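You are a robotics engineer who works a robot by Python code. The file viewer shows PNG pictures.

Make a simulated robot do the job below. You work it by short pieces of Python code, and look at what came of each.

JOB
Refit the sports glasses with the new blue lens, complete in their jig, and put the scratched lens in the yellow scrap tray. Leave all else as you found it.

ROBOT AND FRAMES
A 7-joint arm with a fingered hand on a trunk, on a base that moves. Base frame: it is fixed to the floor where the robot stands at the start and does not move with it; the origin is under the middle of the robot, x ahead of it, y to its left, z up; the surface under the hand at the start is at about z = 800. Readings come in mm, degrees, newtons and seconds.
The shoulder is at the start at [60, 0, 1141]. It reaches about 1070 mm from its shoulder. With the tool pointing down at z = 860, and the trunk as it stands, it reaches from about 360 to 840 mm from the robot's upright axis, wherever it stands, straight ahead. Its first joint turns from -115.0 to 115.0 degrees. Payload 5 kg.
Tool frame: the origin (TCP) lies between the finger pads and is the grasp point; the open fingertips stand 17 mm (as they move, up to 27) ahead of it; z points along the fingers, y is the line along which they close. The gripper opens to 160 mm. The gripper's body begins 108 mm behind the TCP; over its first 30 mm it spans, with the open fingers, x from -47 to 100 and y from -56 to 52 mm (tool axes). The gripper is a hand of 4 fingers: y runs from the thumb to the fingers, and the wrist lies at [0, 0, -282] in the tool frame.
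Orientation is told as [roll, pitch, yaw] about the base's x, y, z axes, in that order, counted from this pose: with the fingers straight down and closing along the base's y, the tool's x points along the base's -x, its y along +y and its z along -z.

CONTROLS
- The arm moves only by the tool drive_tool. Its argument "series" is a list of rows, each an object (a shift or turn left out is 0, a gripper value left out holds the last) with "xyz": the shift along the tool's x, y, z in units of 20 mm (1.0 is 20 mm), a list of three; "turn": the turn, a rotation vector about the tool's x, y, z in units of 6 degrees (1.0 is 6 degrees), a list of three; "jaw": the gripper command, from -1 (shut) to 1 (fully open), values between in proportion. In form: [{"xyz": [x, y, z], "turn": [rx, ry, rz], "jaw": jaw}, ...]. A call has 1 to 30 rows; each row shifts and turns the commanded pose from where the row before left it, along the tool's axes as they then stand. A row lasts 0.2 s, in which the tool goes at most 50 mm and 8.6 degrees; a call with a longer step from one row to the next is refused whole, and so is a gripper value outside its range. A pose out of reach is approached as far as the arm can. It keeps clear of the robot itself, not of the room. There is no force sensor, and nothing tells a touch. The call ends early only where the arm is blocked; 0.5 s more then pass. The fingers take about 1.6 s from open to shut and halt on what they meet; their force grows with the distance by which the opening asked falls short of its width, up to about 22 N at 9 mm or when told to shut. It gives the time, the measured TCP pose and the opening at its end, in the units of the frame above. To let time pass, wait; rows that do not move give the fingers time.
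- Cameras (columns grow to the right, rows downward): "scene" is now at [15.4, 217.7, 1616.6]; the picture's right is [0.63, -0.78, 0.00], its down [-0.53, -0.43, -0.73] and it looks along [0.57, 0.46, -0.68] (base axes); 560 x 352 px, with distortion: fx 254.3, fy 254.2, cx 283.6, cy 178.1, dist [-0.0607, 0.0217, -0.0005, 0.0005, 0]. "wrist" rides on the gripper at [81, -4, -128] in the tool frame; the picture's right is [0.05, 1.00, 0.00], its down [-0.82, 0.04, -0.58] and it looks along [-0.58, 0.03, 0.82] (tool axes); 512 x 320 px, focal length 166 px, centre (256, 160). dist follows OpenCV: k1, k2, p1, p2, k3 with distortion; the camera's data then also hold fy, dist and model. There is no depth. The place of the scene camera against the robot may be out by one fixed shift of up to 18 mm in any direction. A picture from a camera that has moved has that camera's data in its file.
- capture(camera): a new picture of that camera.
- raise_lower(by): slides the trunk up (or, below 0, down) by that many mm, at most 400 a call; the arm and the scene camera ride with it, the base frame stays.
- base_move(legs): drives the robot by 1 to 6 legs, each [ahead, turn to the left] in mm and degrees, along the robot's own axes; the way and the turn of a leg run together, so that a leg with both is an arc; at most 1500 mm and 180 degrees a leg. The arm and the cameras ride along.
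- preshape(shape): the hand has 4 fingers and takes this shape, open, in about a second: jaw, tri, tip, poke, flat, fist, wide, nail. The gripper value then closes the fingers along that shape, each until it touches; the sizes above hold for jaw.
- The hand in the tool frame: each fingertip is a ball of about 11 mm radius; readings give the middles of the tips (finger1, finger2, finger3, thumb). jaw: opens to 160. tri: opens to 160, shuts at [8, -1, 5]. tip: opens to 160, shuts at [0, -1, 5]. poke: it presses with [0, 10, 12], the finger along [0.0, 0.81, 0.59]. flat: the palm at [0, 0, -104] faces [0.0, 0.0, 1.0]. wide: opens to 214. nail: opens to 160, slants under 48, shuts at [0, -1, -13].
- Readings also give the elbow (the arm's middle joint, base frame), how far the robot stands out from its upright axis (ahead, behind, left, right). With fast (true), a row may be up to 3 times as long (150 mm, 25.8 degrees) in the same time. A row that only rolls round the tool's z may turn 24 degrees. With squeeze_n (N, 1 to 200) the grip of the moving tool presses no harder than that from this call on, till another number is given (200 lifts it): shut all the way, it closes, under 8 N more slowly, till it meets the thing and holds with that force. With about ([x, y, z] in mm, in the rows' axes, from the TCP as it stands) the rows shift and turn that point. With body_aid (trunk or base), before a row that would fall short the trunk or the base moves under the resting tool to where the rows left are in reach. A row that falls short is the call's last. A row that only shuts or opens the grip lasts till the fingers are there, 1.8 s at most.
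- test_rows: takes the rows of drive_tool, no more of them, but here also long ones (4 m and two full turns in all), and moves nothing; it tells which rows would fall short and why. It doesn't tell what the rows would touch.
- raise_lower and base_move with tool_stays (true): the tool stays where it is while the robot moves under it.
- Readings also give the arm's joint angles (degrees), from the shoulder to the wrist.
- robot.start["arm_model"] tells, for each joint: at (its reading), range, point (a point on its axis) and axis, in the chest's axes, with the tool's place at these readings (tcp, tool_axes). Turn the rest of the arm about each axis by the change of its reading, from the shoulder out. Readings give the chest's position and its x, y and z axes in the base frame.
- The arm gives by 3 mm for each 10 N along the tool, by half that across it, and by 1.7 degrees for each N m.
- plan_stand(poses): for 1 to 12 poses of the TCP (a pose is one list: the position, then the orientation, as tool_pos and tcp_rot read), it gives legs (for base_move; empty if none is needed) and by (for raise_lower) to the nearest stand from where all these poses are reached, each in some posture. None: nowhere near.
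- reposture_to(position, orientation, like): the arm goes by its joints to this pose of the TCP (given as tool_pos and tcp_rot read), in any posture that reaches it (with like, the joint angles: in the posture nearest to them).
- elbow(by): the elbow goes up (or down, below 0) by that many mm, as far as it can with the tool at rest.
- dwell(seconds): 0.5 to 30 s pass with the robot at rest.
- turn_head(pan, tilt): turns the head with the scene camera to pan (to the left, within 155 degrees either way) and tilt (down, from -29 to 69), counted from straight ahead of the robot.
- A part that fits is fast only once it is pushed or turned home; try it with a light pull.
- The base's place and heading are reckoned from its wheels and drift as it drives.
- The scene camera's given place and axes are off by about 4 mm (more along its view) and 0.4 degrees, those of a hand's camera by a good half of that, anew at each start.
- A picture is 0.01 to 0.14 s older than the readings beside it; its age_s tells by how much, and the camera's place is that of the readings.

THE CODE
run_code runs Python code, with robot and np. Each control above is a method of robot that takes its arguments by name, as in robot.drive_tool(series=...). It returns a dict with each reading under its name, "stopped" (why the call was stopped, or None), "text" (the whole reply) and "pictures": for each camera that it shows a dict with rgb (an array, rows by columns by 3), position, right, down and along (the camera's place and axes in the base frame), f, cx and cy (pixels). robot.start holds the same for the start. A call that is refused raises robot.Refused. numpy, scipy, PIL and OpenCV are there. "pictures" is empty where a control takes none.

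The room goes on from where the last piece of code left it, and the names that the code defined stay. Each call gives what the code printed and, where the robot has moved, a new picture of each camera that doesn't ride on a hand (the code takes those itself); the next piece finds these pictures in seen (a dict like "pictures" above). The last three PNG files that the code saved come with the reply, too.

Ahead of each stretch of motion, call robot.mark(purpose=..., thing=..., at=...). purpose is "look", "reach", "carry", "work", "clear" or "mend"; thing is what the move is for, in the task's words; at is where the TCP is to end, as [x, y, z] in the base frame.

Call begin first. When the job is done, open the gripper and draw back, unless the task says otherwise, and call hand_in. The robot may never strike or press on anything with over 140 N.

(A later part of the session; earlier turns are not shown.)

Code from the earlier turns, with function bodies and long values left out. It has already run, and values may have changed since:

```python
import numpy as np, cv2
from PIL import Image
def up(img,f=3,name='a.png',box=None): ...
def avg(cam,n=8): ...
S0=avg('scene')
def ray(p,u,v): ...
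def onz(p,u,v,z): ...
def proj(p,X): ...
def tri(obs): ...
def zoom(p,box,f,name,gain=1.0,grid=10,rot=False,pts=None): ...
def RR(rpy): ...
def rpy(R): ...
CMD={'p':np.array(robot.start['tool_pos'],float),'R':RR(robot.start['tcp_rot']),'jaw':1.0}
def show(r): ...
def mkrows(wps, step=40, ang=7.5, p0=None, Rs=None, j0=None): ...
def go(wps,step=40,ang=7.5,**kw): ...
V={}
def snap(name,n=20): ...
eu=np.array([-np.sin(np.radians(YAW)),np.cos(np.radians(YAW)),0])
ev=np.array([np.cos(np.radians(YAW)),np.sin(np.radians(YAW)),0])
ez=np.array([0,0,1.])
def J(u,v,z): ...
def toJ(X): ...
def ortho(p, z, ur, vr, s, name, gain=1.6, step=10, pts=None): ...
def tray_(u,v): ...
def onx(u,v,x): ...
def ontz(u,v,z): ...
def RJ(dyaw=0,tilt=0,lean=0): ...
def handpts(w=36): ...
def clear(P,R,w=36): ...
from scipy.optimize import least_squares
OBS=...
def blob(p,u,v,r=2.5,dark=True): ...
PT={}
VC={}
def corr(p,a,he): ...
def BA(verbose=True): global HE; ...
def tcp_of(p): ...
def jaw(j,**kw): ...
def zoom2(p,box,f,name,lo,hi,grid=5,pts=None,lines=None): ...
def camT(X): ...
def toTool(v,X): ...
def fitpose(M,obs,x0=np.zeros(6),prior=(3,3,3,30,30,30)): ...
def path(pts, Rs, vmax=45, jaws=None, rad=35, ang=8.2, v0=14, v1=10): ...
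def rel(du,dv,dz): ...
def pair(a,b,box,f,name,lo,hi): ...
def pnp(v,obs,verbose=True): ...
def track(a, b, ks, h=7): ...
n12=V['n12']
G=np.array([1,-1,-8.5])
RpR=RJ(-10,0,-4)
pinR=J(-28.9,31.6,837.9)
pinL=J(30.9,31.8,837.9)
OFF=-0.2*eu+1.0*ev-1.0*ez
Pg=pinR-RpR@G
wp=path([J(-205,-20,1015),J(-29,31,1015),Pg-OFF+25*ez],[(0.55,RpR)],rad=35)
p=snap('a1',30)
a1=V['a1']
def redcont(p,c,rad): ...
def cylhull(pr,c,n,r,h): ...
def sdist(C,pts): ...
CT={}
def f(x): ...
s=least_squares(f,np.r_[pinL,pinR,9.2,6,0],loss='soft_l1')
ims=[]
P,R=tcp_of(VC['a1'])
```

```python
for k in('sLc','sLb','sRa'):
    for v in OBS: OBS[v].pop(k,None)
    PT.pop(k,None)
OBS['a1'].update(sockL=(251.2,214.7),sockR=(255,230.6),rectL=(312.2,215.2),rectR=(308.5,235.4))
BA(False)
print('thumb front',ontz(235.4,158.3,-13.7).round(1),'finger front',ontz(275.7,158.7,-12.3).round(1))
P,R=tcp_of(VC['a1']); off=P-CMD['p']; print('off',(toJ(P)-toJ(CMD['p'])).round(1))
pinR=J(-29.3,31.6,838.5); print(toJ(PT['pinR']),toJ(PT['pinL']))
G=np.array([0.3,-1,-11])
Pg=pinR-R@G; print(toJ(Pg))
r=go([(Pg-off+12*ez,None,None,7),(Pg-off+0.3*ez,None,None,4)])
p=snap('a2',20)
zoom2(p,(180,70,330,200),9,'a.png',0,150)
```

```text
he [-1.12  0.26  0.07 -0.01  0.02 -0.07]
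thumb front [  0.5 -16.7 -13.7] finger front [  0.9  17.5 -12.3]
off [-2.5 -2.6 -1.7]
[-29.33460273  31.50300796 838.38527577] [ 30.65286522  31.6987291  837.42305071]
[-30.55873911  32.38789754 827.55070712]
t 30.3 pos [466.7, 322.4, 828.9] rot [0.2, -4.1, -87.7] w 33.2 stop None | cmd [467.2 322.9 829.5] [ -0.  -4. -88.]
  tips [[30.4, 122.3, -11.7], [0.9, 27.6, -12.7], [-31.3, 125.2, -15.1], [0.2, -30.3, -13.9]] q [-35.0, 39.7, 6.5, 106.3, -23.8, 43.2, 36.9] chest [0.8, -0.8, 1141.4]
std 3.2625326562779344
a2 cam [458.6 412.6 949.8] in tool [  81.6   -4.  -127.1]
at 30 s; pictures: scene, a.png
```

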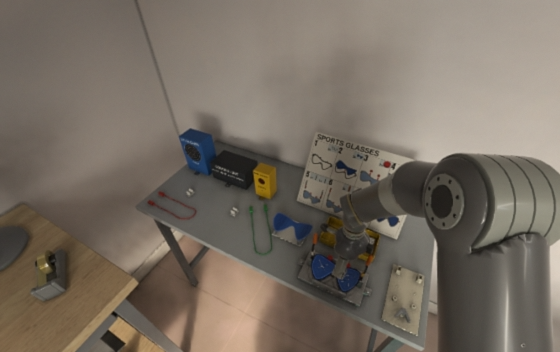

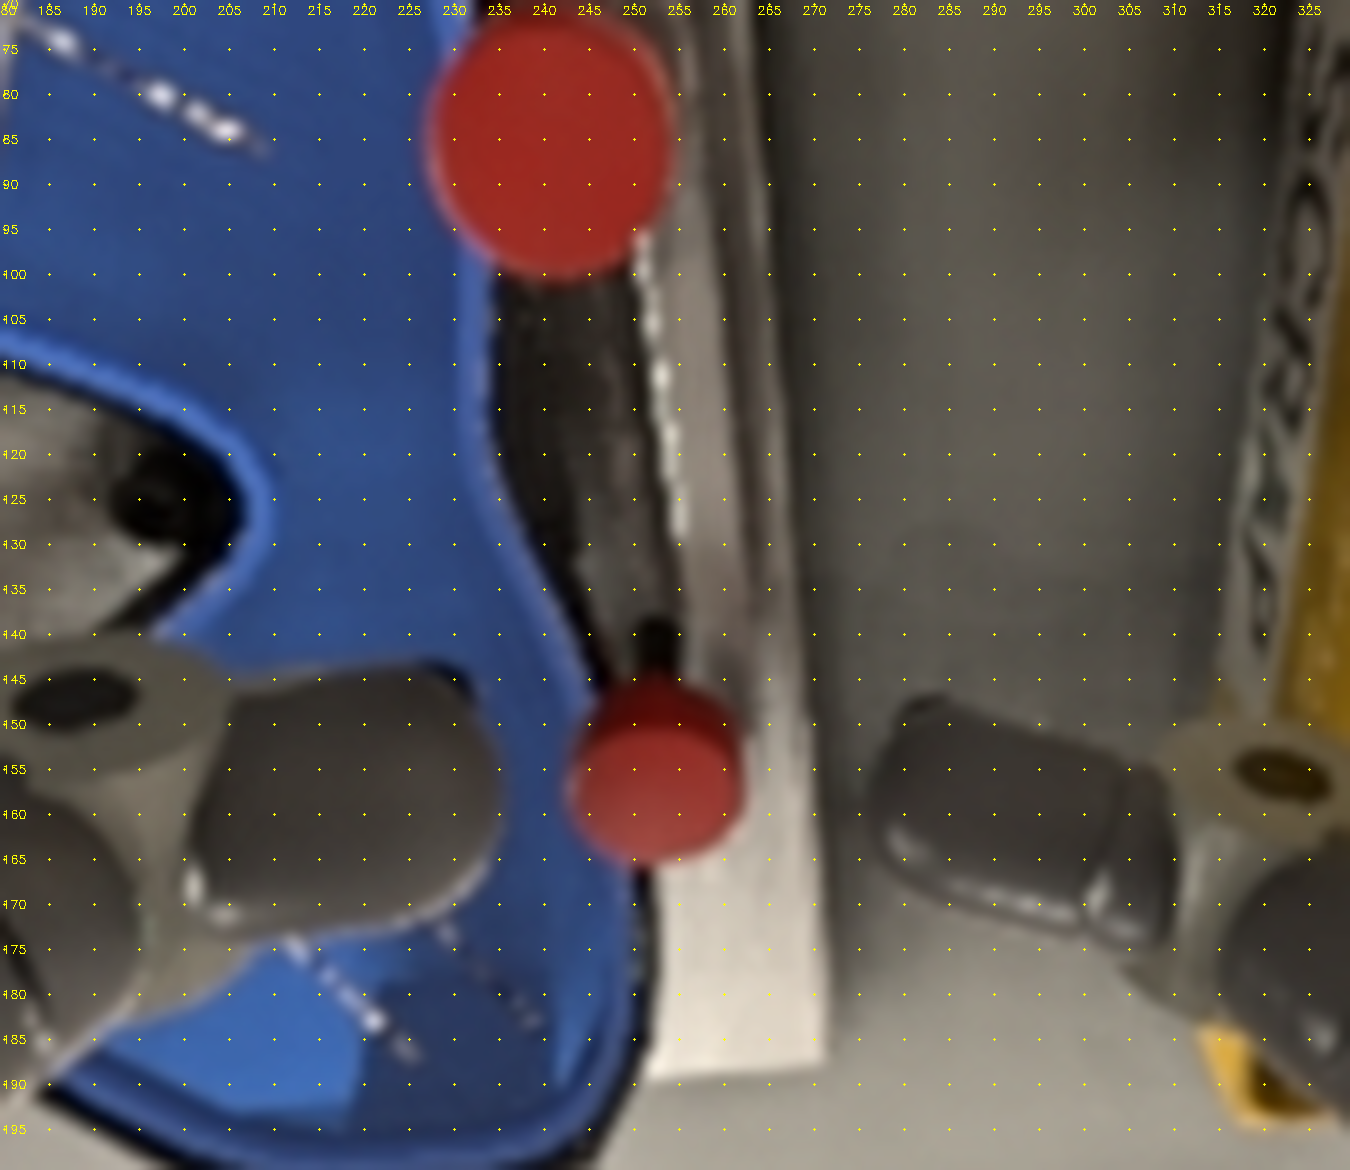

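```python
o=track('a1','a2',['jigFR','rackNL','rackFL','crossL'],5); o.update(pinL=(240.6,85.6),pinR=(252.4,158)); print(o)
P,R=pnp('a2',o)
print('pin in tool',((pinR-P)@R).round(1))
r=go([(CMD['p']-2.4*R[:,1]-0.8*ez,None,None)])
r=jaw(-1,squeeze_n=200)
p=snap('a3',20)
zoom2(p,(180,70,330,200),9,'a.png',0,150)
```

```text
{'jigFR': (np.float64(271.56), np.float64(187.62)), 'rackFL': (np.float64(325.64), np.float64(210.43)), 'pinL': (240.6, 85.6), 'pinR': (252.4, 158)}
a2 tcp [-29.   34.3 828.9] act-cmd [-0.9 -0.7 -0.7] rms 0.27
pin in tool [-1.4 -2.6 -9.6]
t 30.9 pos [464.8, 322.3, 829.5] rot [0.4, -4.1, -87.9] w 33.2 stop None | cmd [464.8 322.8 828.7] [ -0.  -4. -88.]
  tips [[30.4, 122.3, -11.7], [0.9, 27.6, -12.7], [-31.3, 125.2, -15.1], [0.2, -30.3, -13.9]] q [-35.2, 39.6, 6.5, 106.6, -23.8, 42.9, 37.2] chest [0.8, -0.9, 1141.4]
t 32.4 pos [465.1, 323.5, 829.7] rot [0.4, -4.1, -87.9] w 11.5 stop None | cmd [464.8 322.8 828.7] [ -0.  -4. -88.]
  tips [[29.2, 117.0, -7.8], [-0.6, 14.0, -11.8], [-31.0, 120.8, -10.7], [-0.9, -19.9, -15.8]] q [-35.2, 39.6, 6.5, 106.6, -23.8, 42.9, 37.2] chest [1.0, -0.8, 1141.4]
std 3.4423196672754512
a3 cam [456.6 412.4 950.5] in tool [  80.3   -4.4 -126.9]
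at 33 s; pictures: scene, a.png
```

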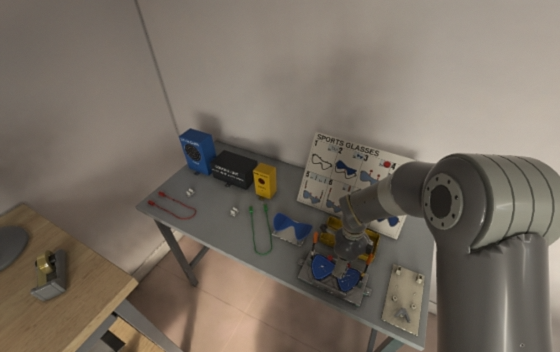

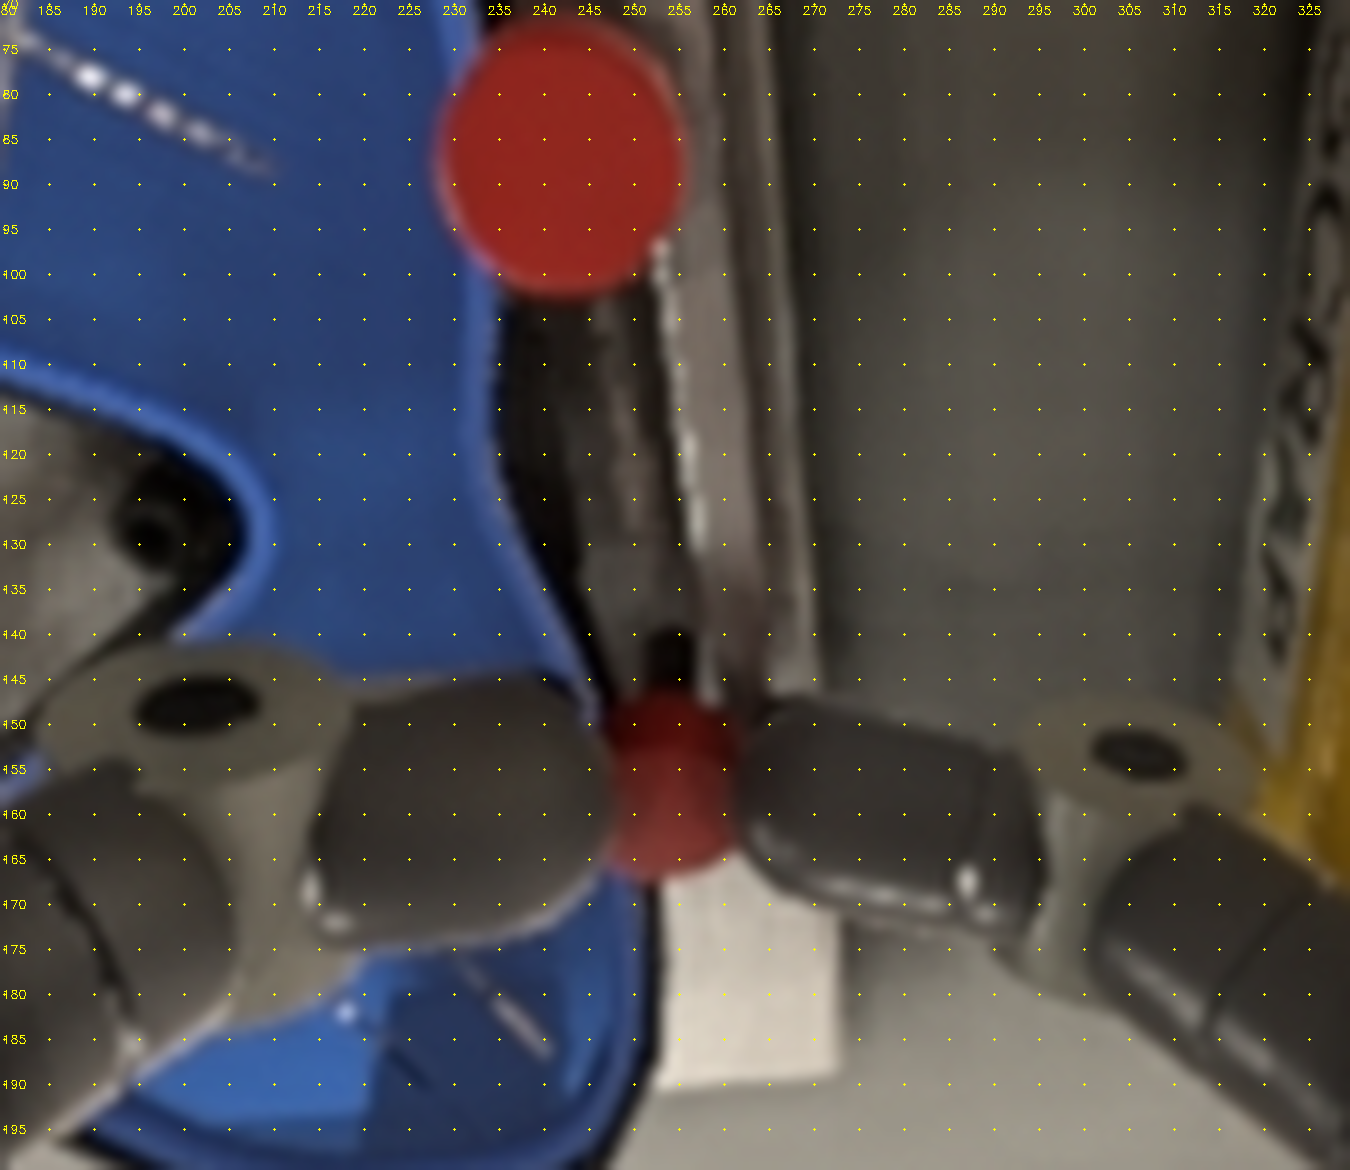

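```python
robot.mark(purpose='work',thing='right red pin',at=rel(0,0,30).round().tolist())
r=go([(rel(0,0,12),None,None,3),(rel(0,0,32),None,None,7)])
p=snap('a4',40)
zoom2(p,(200,70,310,190),10,'a.png',0,130)
zoom2(p,(232,110,282,175),18,'b.png',0,90)
```

```text
t 34.5 pos [464.7, 323.5, 860.7] rot [0.4, -4.1, -87.8] w 5.4 stop None | cmd [464.8 322.8 860.7] [ -0.  -4. -88.]
  tips [[29.5, 95.6, 3.7], [0.1, 10.7, -12.4], [-30.3, 95.0, 3.6], [-0.5, -16.9, -14.0]] q [-34.9, 36.2, 7.0, 106.8, -23.9, 46.7, 35.4] chest [0.7, -0.9, 1141.4]
std 3.48836079632911
a4 cam [454.7 414.6 981.5] in tool [  82.5   -5.6 -127.1]
at 34 s; pictures: scene, a.png, b.png
```

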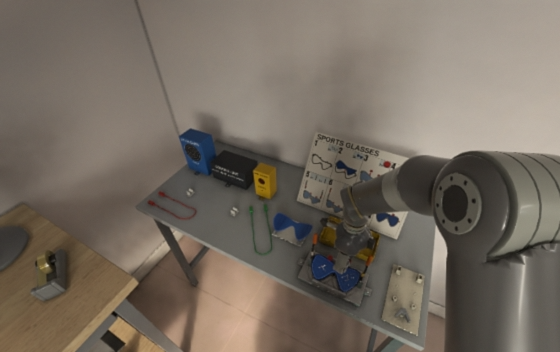

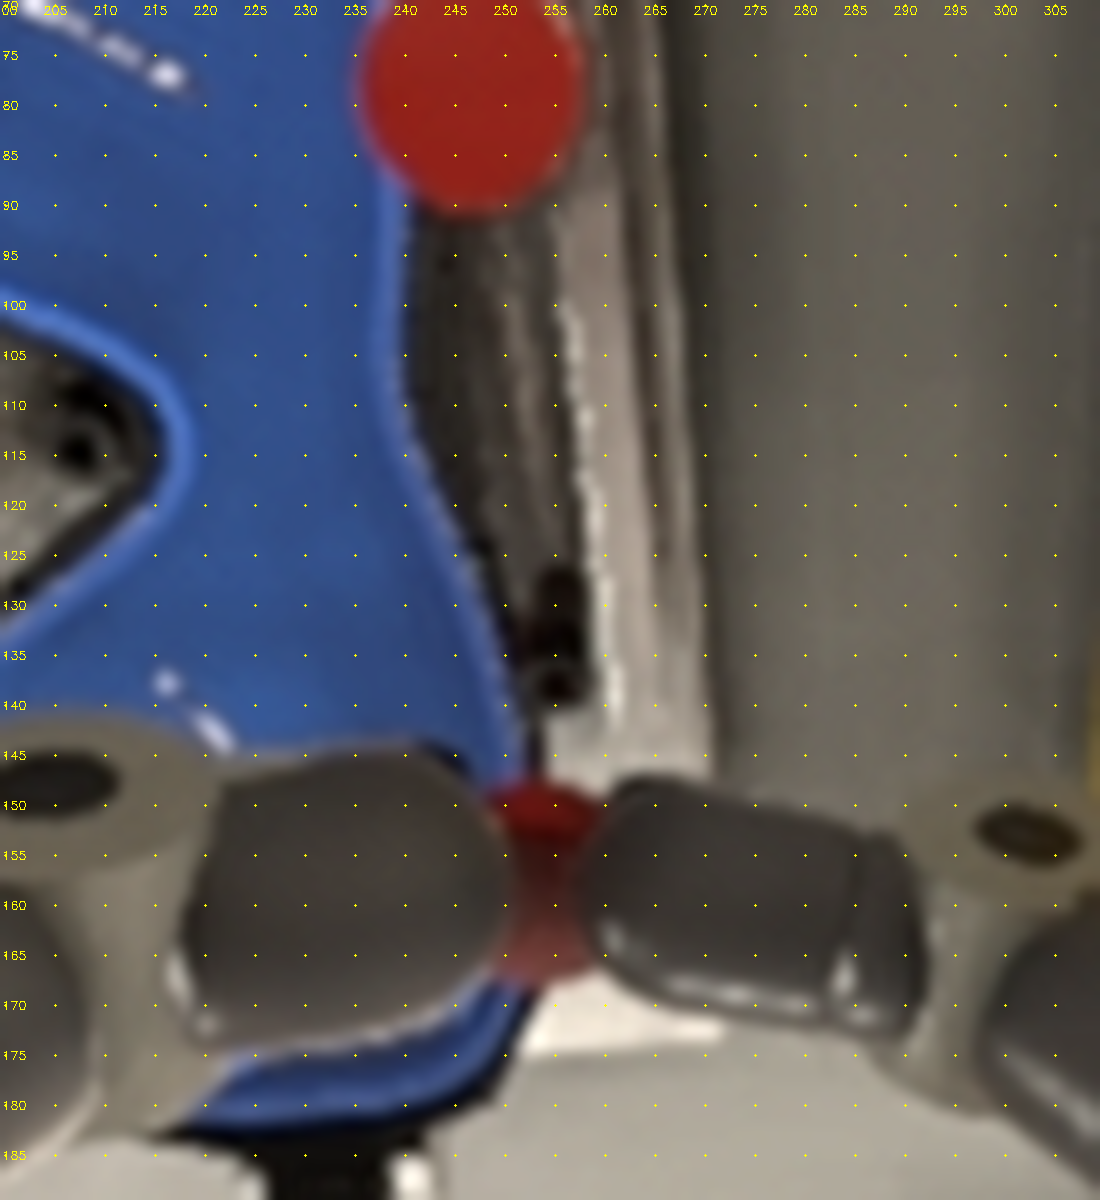

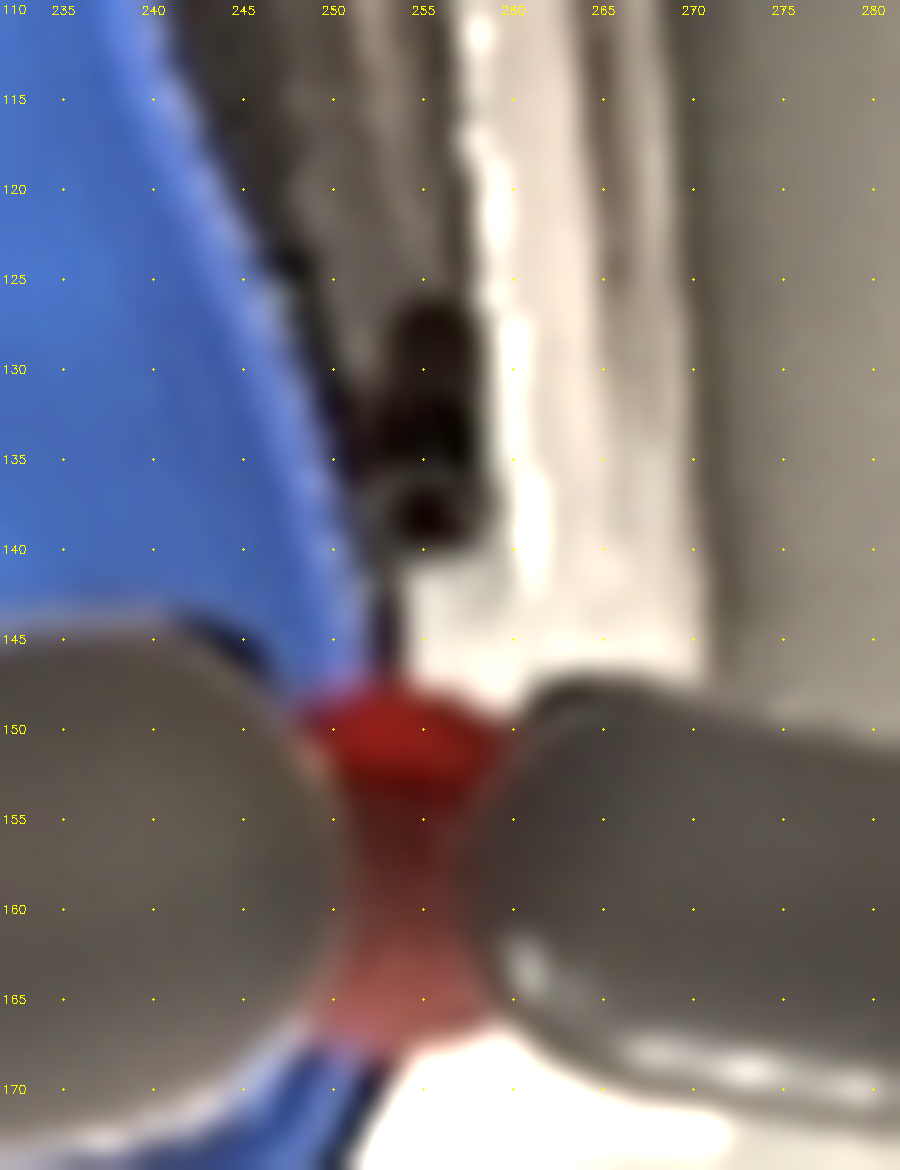

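```python
r=robot.drive_tool(series=[{'xyz':[0,0,0]}]*3,squeeze_n=8); show(r)
p=snap('a5',60)
pair('a4','a5',(232,135,277,180),17,'a.png',0,90)
pair('a3','a2',(232,135,277,180),17,'b.png',0,90)
```

```text
t 35.4 pos [464.8, 323.4, 860.5] rot [0.4, -4.1, -87.9] w 5.3 stop None | cmd [464.8 322.8 860.7] [ -0.  -4. -88.]
  tips [[29.5, 95.6, 3.7], [-0.5, 10.7, -12.2], [-30.7, 95.6, 4.8], [-0.5, -16.9, -14.0]] q [-34.9, 36.2, 7.0, 106.8, -23.9, 46.7, 35.4] chest [0.8, -0.9, 1141.4]
std 3.412619645732996
a5 cam [454.9 414.7 981.3] in tool [  82.7   -5.7 -127.1]
at 35 s; pictures: scene, a.png, b.png
```

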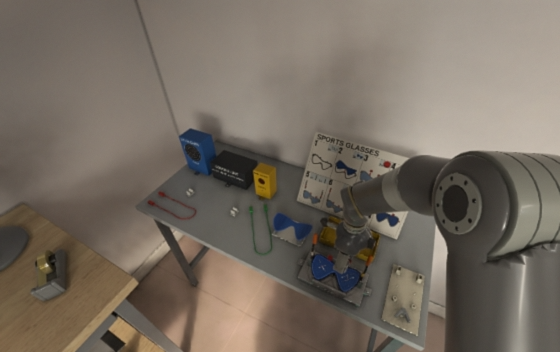

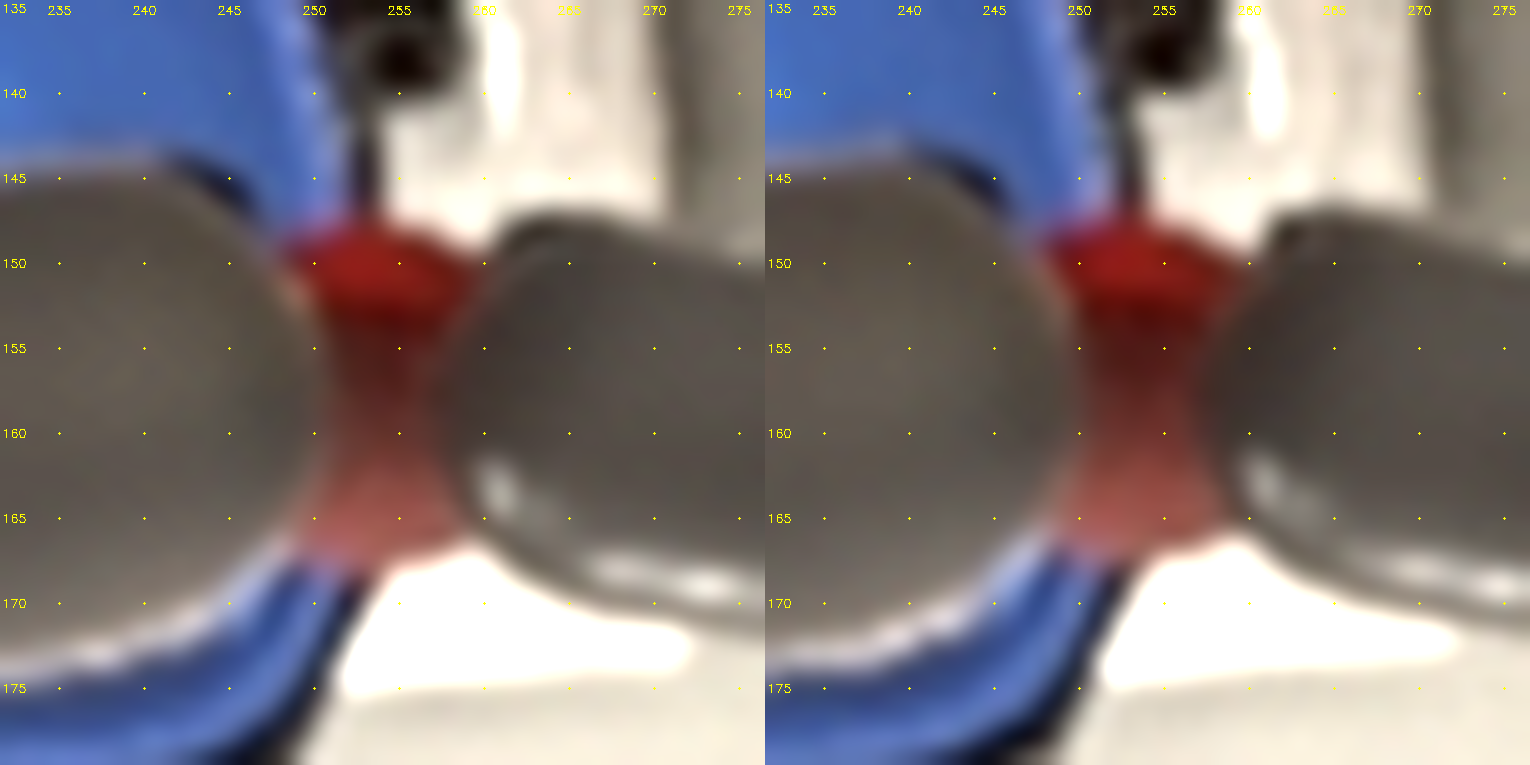

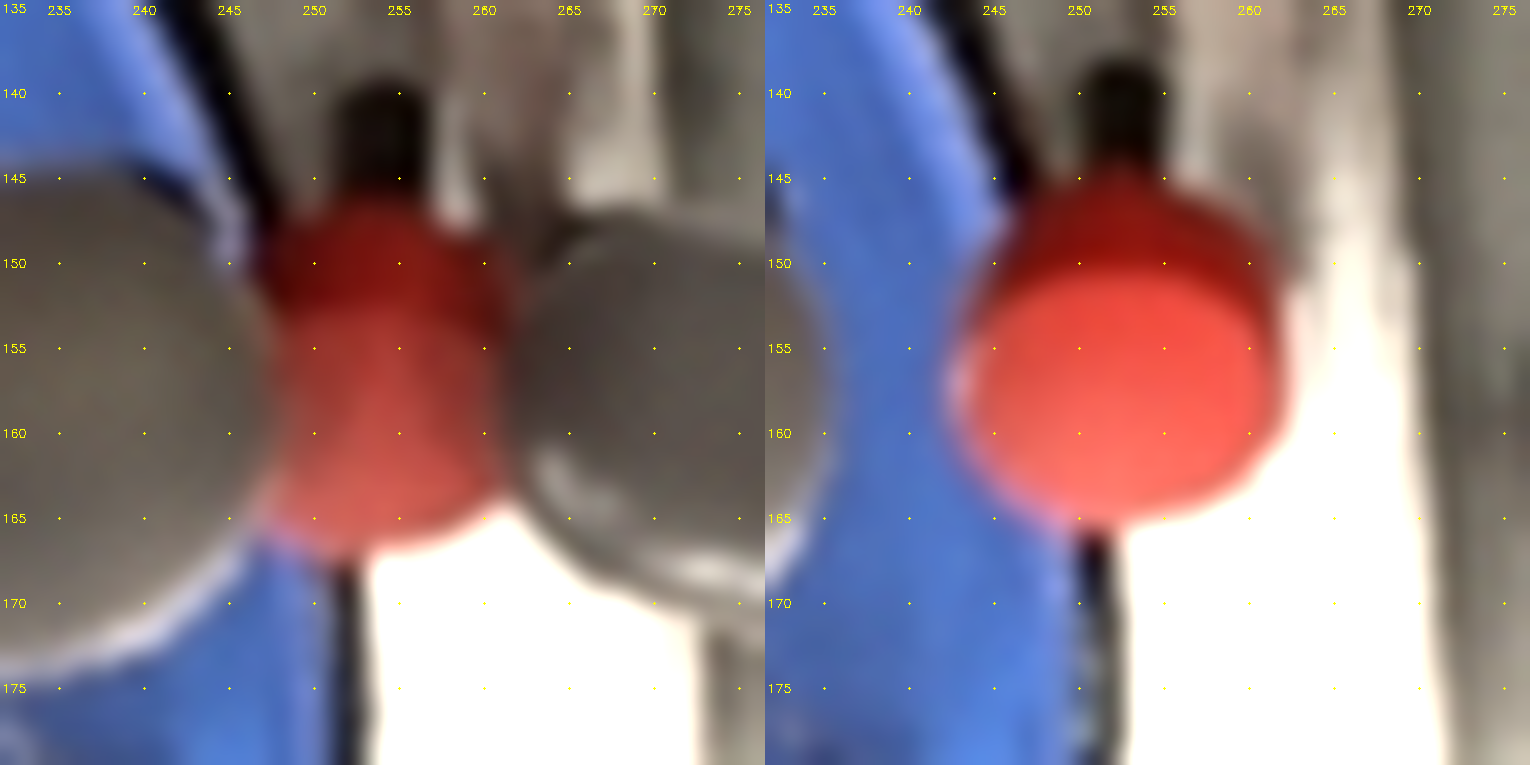

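```python
a5=V['a5']
o=track('a1','a5',['jigFR','rackNL','rackFL','crossL','pinL','boss'],5); print(o)
OBS['a5']=o; OBS['a5']['holeR']=(255.1,137.8); P,R=pnp('a5',{k:v for k,v in o.items() if k!='holeR'})
print([toJ(onz(VC['a5'],255.1,137.8,z)).round(1) for z in(829,831,833)])
pinT=ontz(253.3,160.3,-6); print('pin top in tool',pinT.round(1))
Rq=RJ(-90,0,-2)
sR=PT['sockR'].copy(); Pq=sR+7*ez-Rq@pinT; print(toJ(Pq))
robot.mark(purpose='carry',thing='right red pin',at=Pq.round().tolist())
wp=path([rel(0,0,158),J(-245,8,1019),Pq+32*ez],[(0.26,RpR),(0.8,Rq)],rad=30,vmax=38)
for w_ in wp: 
    c=clear(w_[0],w_[1],5); print(toJ(w_[0]).round(),min(v[0] for v in c.values()),end='; ')
rows,_,_,_=mkrows(wp,ang=8.5); print(robot.test_rows(series=rows)['text'])
```

```text
{'jigFR': (np.float64(272.06), np.float64(173.66)), 'rackNL': (np.float64(207.32), np.float64(203.07)), 'boss': (np.float64(207.47), np.float64(113.25))}
a5 tcp [-27.4  32.  858.3] act-cmd [ 0.3 -0.6 -2.4] rms 0.46
[array([-31.4,  31.3, 829. ]), array([-30.1,  31.4, 831. ]), array([-28.9,  31.6, 833. ])]
pin top in tool [-6.3 -1.4 -6. ]
[-254.17913163    8.45113024  815.41623295]
[-28.  33. 875.] 14.5; [-28.  33. 899.] 27.7; [-28.  33. 937.] 40.6; [-28.  33. 975.] 41.1; [ -35.   32. 1011.] 49.5; [ -61.   29. 1019.] 39.6; [ -89.   26. 1019.] 32.2; [-118.   22. 1019.] 36.4; [-146.   19. 1019.] 46.6; [-174.   16. 1019.] 62.4; [-202.   13. 1019.] 82.4; [-230.   10. 1016.] 103.5; [-246.    8.  994.] 107.4; [-248.    8.  966.] 97.2; [-250.    8.  928.] 92.1; [-252.    8.  890.] 94.1; [-253.    8.  863.] 95.5; [-254.    8.  847.] 96.3; every row is in reach
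fingertips at the last pose, as now bent (base frame): [[538.0, 10.0, 843.0], [492.0, 86.0, 860.0], [480.0, -3.0, 844.0], [486.0, 113.0, 862.0]]
at 35 s; pictures: scene
```

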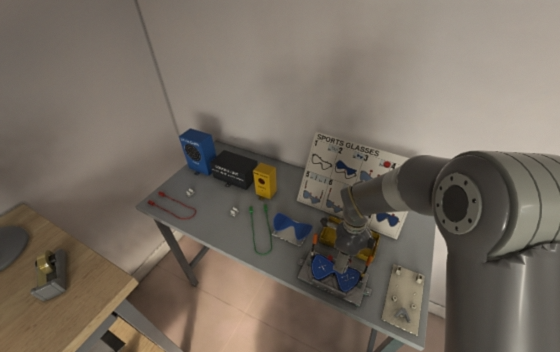

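```python
r=go(wp,ang=8.5)
p=snap('a6',50); S3=avg('scene',10)
zoom(p,(0,0,512,320),3,'a.png',1.1,grid=20)
zoom2(p,(225,115,285,180),17,'b.png',0,170)
zoom2(S3,(375,255,445,335),15,'c.png',0,220)
```

```text
t 39.5 pos [486.2, 96.2, 848.4] rot [-0.2, -2.0, -167.9] w 5.4 stop None | cmd [488.2  96.2 847.4] [   0.   -2. -168.]
  tips [[29.5, 95.6, 3.7], [-0.5, 10.7, -12.2], [-30.7, 95.6, 4.8], [-0.5, -16.9, -14.0]] q [-19.5, 29.8, -7.7, 122.1, -1.1, 35.4, 74.7] chest [0.6, -1.0, 1141.5]
std 4.600550661033732
a6 cam [569.  119.7 974. ] in tool [  81.5   -6.1 -128.5]
std 0.7282513556954368
at 39 s; pictures: scene, a.png, b.png, c.png
```

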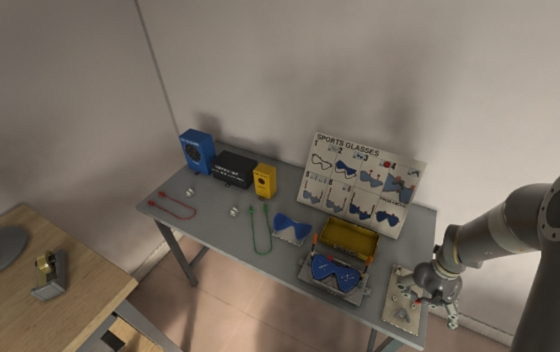

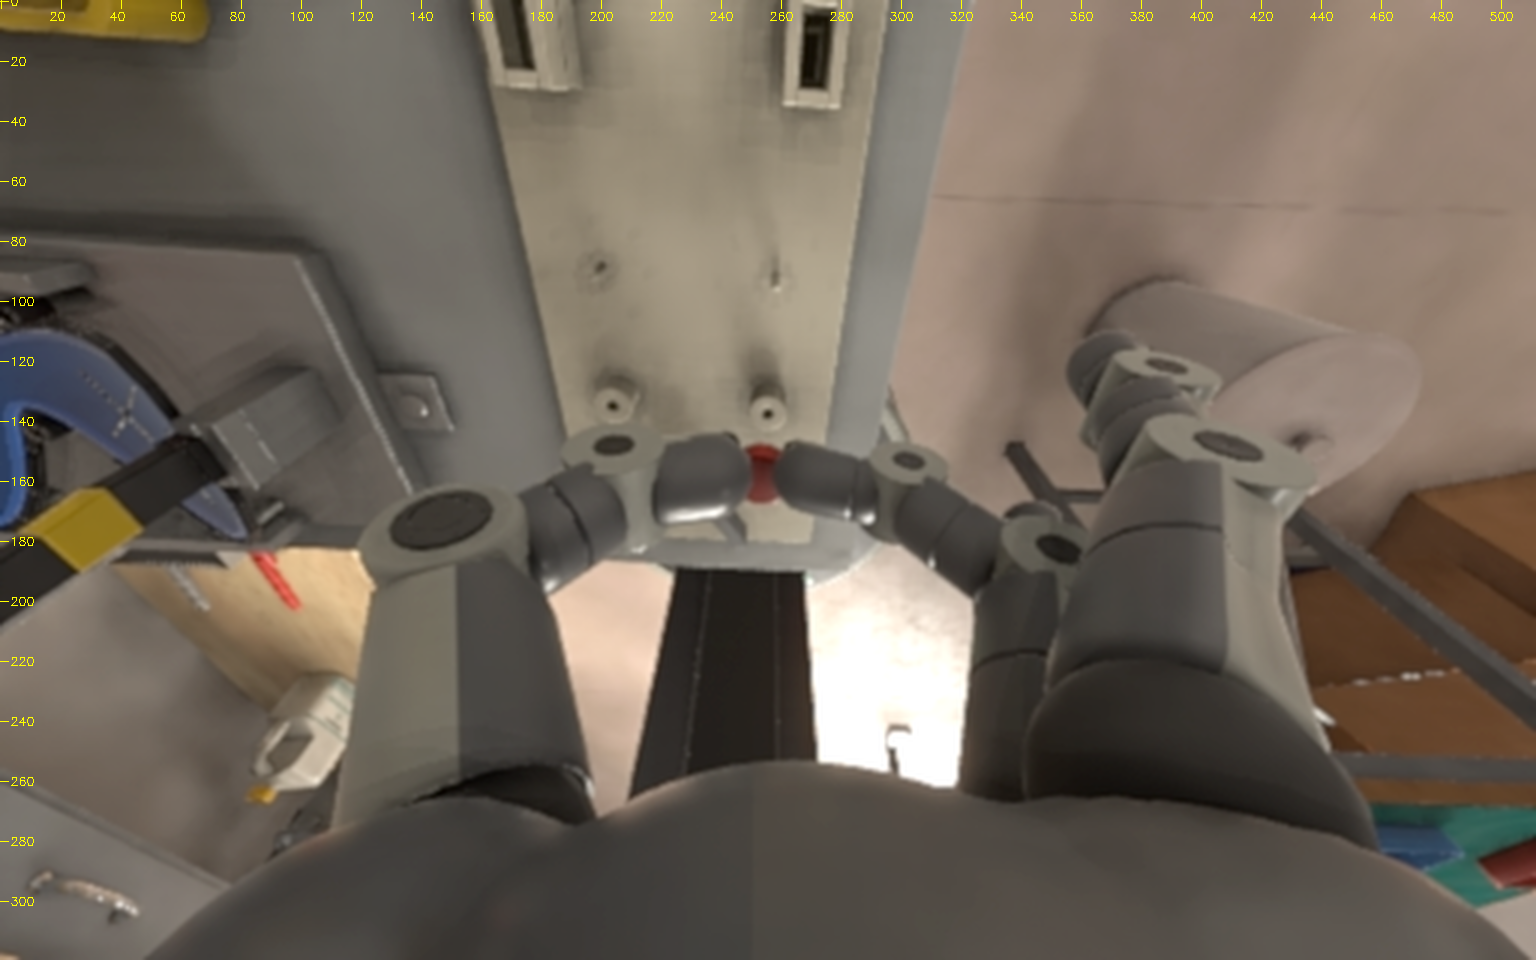

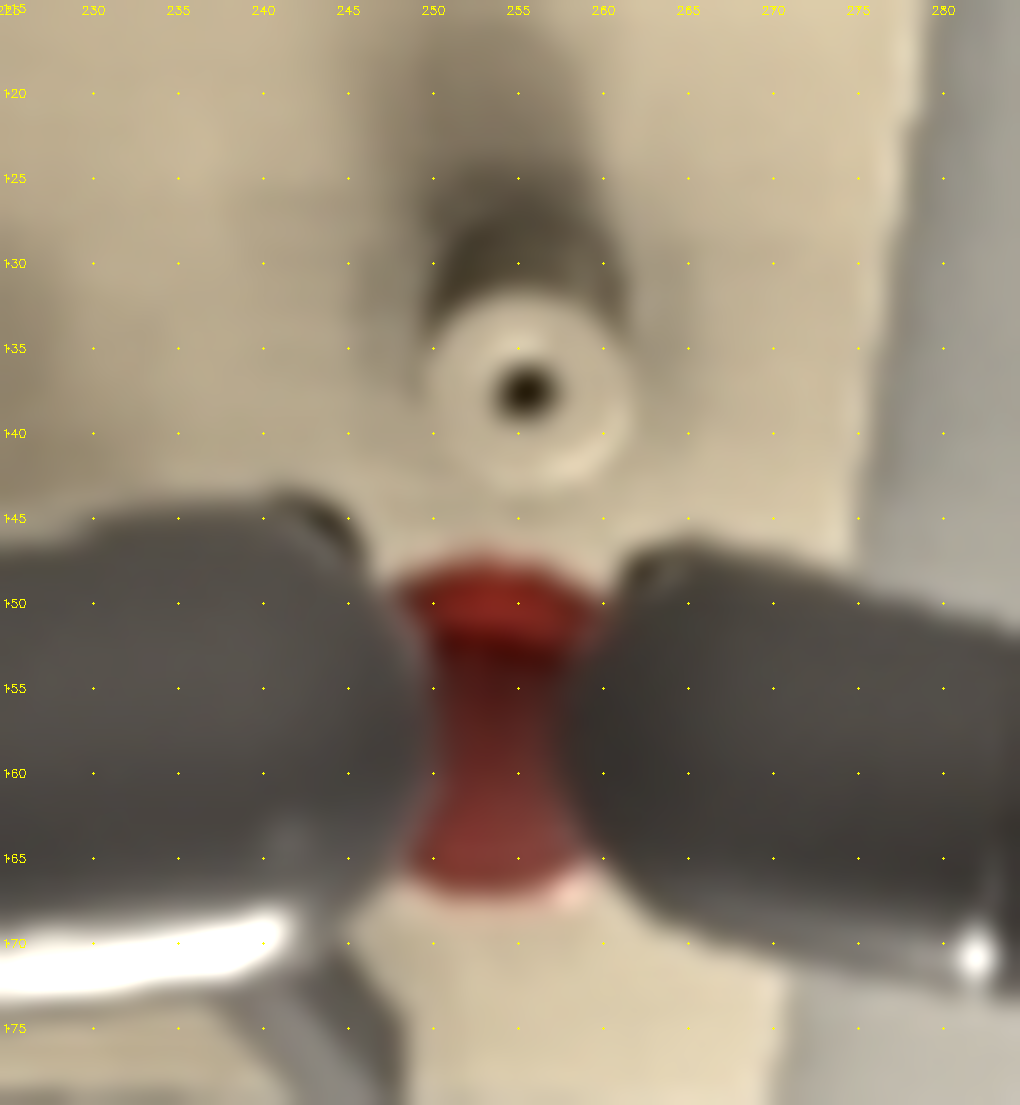

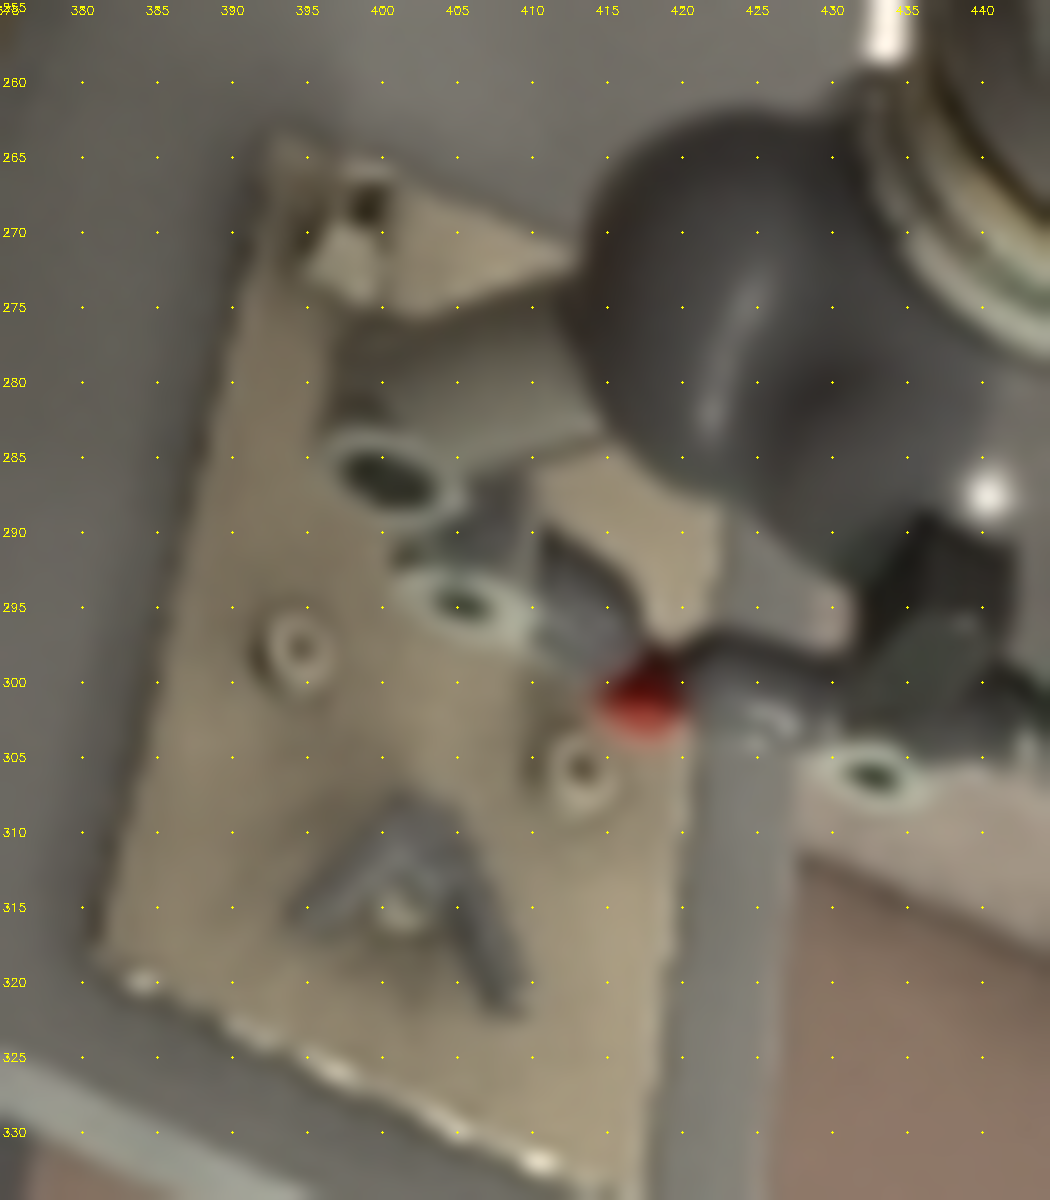

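```python
a6=V['a6']
OBS['a6']={'sockR':blob(a6,255.4,137.6,2.6),'sockL':blob(a6,203.7,134.8,2.6),'jigFR':(100.5,84),'rackNR':(269.3,180.3)}
zoom2(a6,(60,0,330,200),5.5 and 5,'a.png',0,200,10)
OBS['a6'].pop('jigFR'); OBS['a6']['rectR']=blob(a6,271.5,15,4); OBS['a6'].pop('rectR')
BA(False); P,R=tcp_of(VC['a6']); print('tcp',toJ(P).round(1),'act-cmd',(toJ(P)-toJ(CMD['p'])).round(1),(rpy(R)-rpy(CMD['R'])).round(2))
SO={'sockL':blob(S0,394.5,297.7,1.4),'sockR':blob(S0,413.3,305.7,1.4),'sockA':blob(S0,401.7,313.2,1.4),'rectL':blob(S0,398.9,268.1,1.8),'rectR':blob(S0,419.9,276.7,1.8),'jigFR':(368.5,274),'jigNR':(359.3,304.8),'topR':(370.3,256.2),'pinL':(329.6,256.9),'pinR':(346.9,264.3),'rackNL':(380.7,318.3)}
S0['tR']=np.eye(3); S3['tR']=np.eye(3)
ks=list(SO); X=np.array([PT[k] for k in ks]); U=np.array([SO[k] for k in ks]); wg=np.array([0.12]*3+[0.25]*2+[0.6]*3+[0.3]*2+[0.6])[:,None]
s=least_squares(lambda a:np.r_[((proj(corr(S0,a,np.zeros(6)),X)-U)/wg).ravel(),a[:3]/10,a[3:]/0.4],np.zeros(6)); SA=s.x; SC=corr(S0,SA,np.zeros(6))
print(SA.round(2),dict(zip(ks,(proj(SC,X)-U).round(2).tolist())))
print('now',blob(S3,394.5,297.7,1.4),blob(S3,413.3,305.7,1.4),SO['sockL'],SO['sockR'])
ims=[]
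for zt_ in(-9,-6,-3):
    c=P+R@ontz(253.3,159.9,zt_); t,b=cylhull(lambda X:proj(SC,X),c,ez,8.9,7); print(zt_,toJ(c).round(1))
    ims.append(zoom2(S3,(410,294,425,309),28,None,0,200,lines=[t,b]))
t,b=cylhull(lambda X:proj(SC,X),J(30.5,31.7,838.3),ez,8.9,7); ims.append(zoom2(S3,(322,250,337,265),28,None,0,200,lines=[t,b]))
Image.fromarray(np.hstack(ims)).save('b.png')
```

```text
he [-0.58  0.32 -0.29 -0.05  0.02 -0.04]
tcp [-251.7    6.9  848.5] act-cmd [ 2.4 -1.6  1.1] [-0.18  0.02  0.17]
[-3.2   6.02 -1.95 -0.03  0.07  0.09] {'sockL': [-0.39, -0.15], 'sockR': [0.04, -0.08], 'sockA': [0.16, 0.09], 'rectL': [0.39, 0.06], 'rectR': [0.29, 0.22], 'jigFR': [-0.17, -0.09], 'jigNR': [-0.16, 0.53], 'topR': [0.54, -0.29], 'pinL': [0.14, 0.31], 'pinR': [0.03, 0.14], 'rackNL': [0.08, 0.23]}
now (394.93, 298.0) (413.19, 306.0) (395.0, 297.89) (413.19, 306.0)
-9 [-250.3    3.5  857.6]
-6 [-250.3    1.2  854.7]
-3 [-250.4   -1.   851.8]
at 39 s; pictures: a.png, b.png
```

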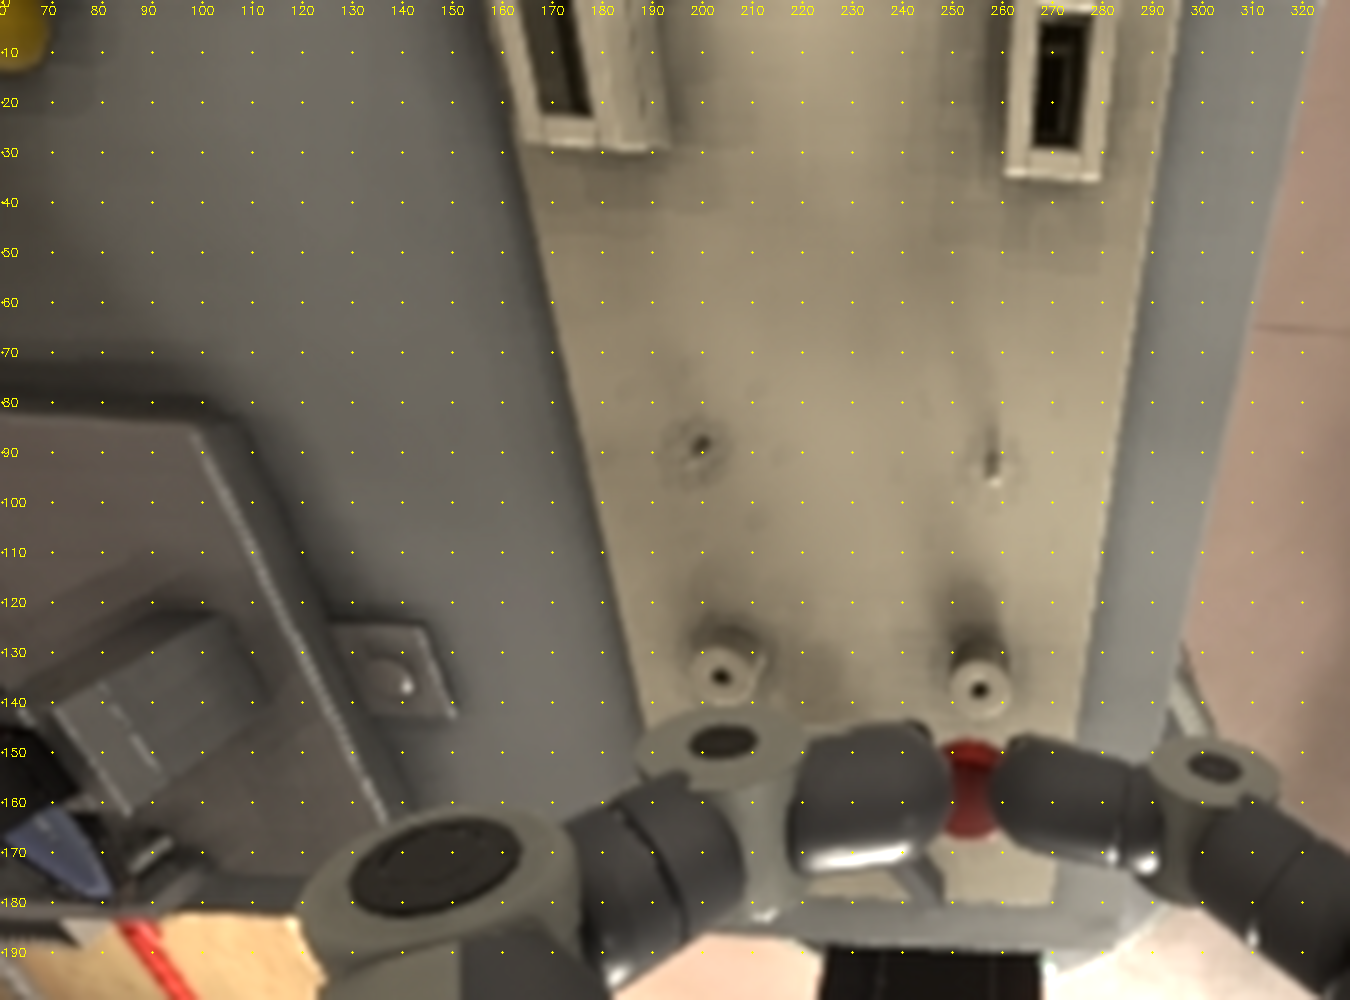

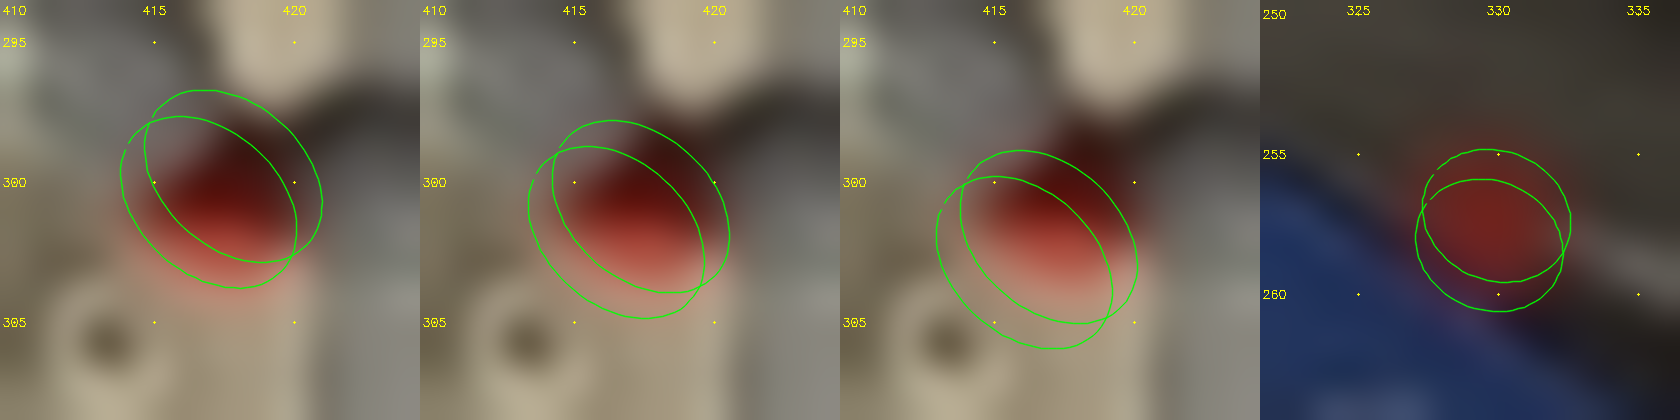

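```python
pinT=ontz(253.3,159.9,-9.4); c=P+R@pinT; print(toJ(c).round(1),toJ(PT['sockR']).round(1))
d=PT['sockR']-c; d[2]=0
r=go([(CMD['p']+d-12*ez,None,None,7),(CMD['p']+d-23*ez,None,None,4)])
p=snap('a7',40); S4=avg('scene',10)
o=track('a6','a7',['sockL','sockR','rackNR'],5); print(o)
zoom2(p,(150,0,330,200),6,'a.png',0,200,10)
zoom2(p,(225,115,285,180),17,'b.png',0,170)
```

```text
[-250.3    3.8  858. ] [-252.     2.   815.4]
t 40.9 pos [488.6, 94.1, 823.7] rot [-0.2, -1.9, -167.8] w 5.4 stop None | cmd [486.9  94.2 824.4] [   0.   -2. -168.]
  tips [[29.5, 95.6, 3.7], [-0.5, 10.7, -12.2], [-30.7, 95.6, 4.8], [-0.5, -16.9, -14.0]] q [-18.6, 33.1, -7.0, 121.7, 0.6, 32.0, 74.6] chest [0.7, -1.0, 1141.4]
std 3.848122900689776
a7 cam [570.2 116.  948.1] in tool [  80.2   -4.6 -127.1]
std 0.7284146347764158
{'rackNR': (np.float64(268.28), np.float64(193.72))}
at 41 s; pictures: scene, a.png, b.png
```

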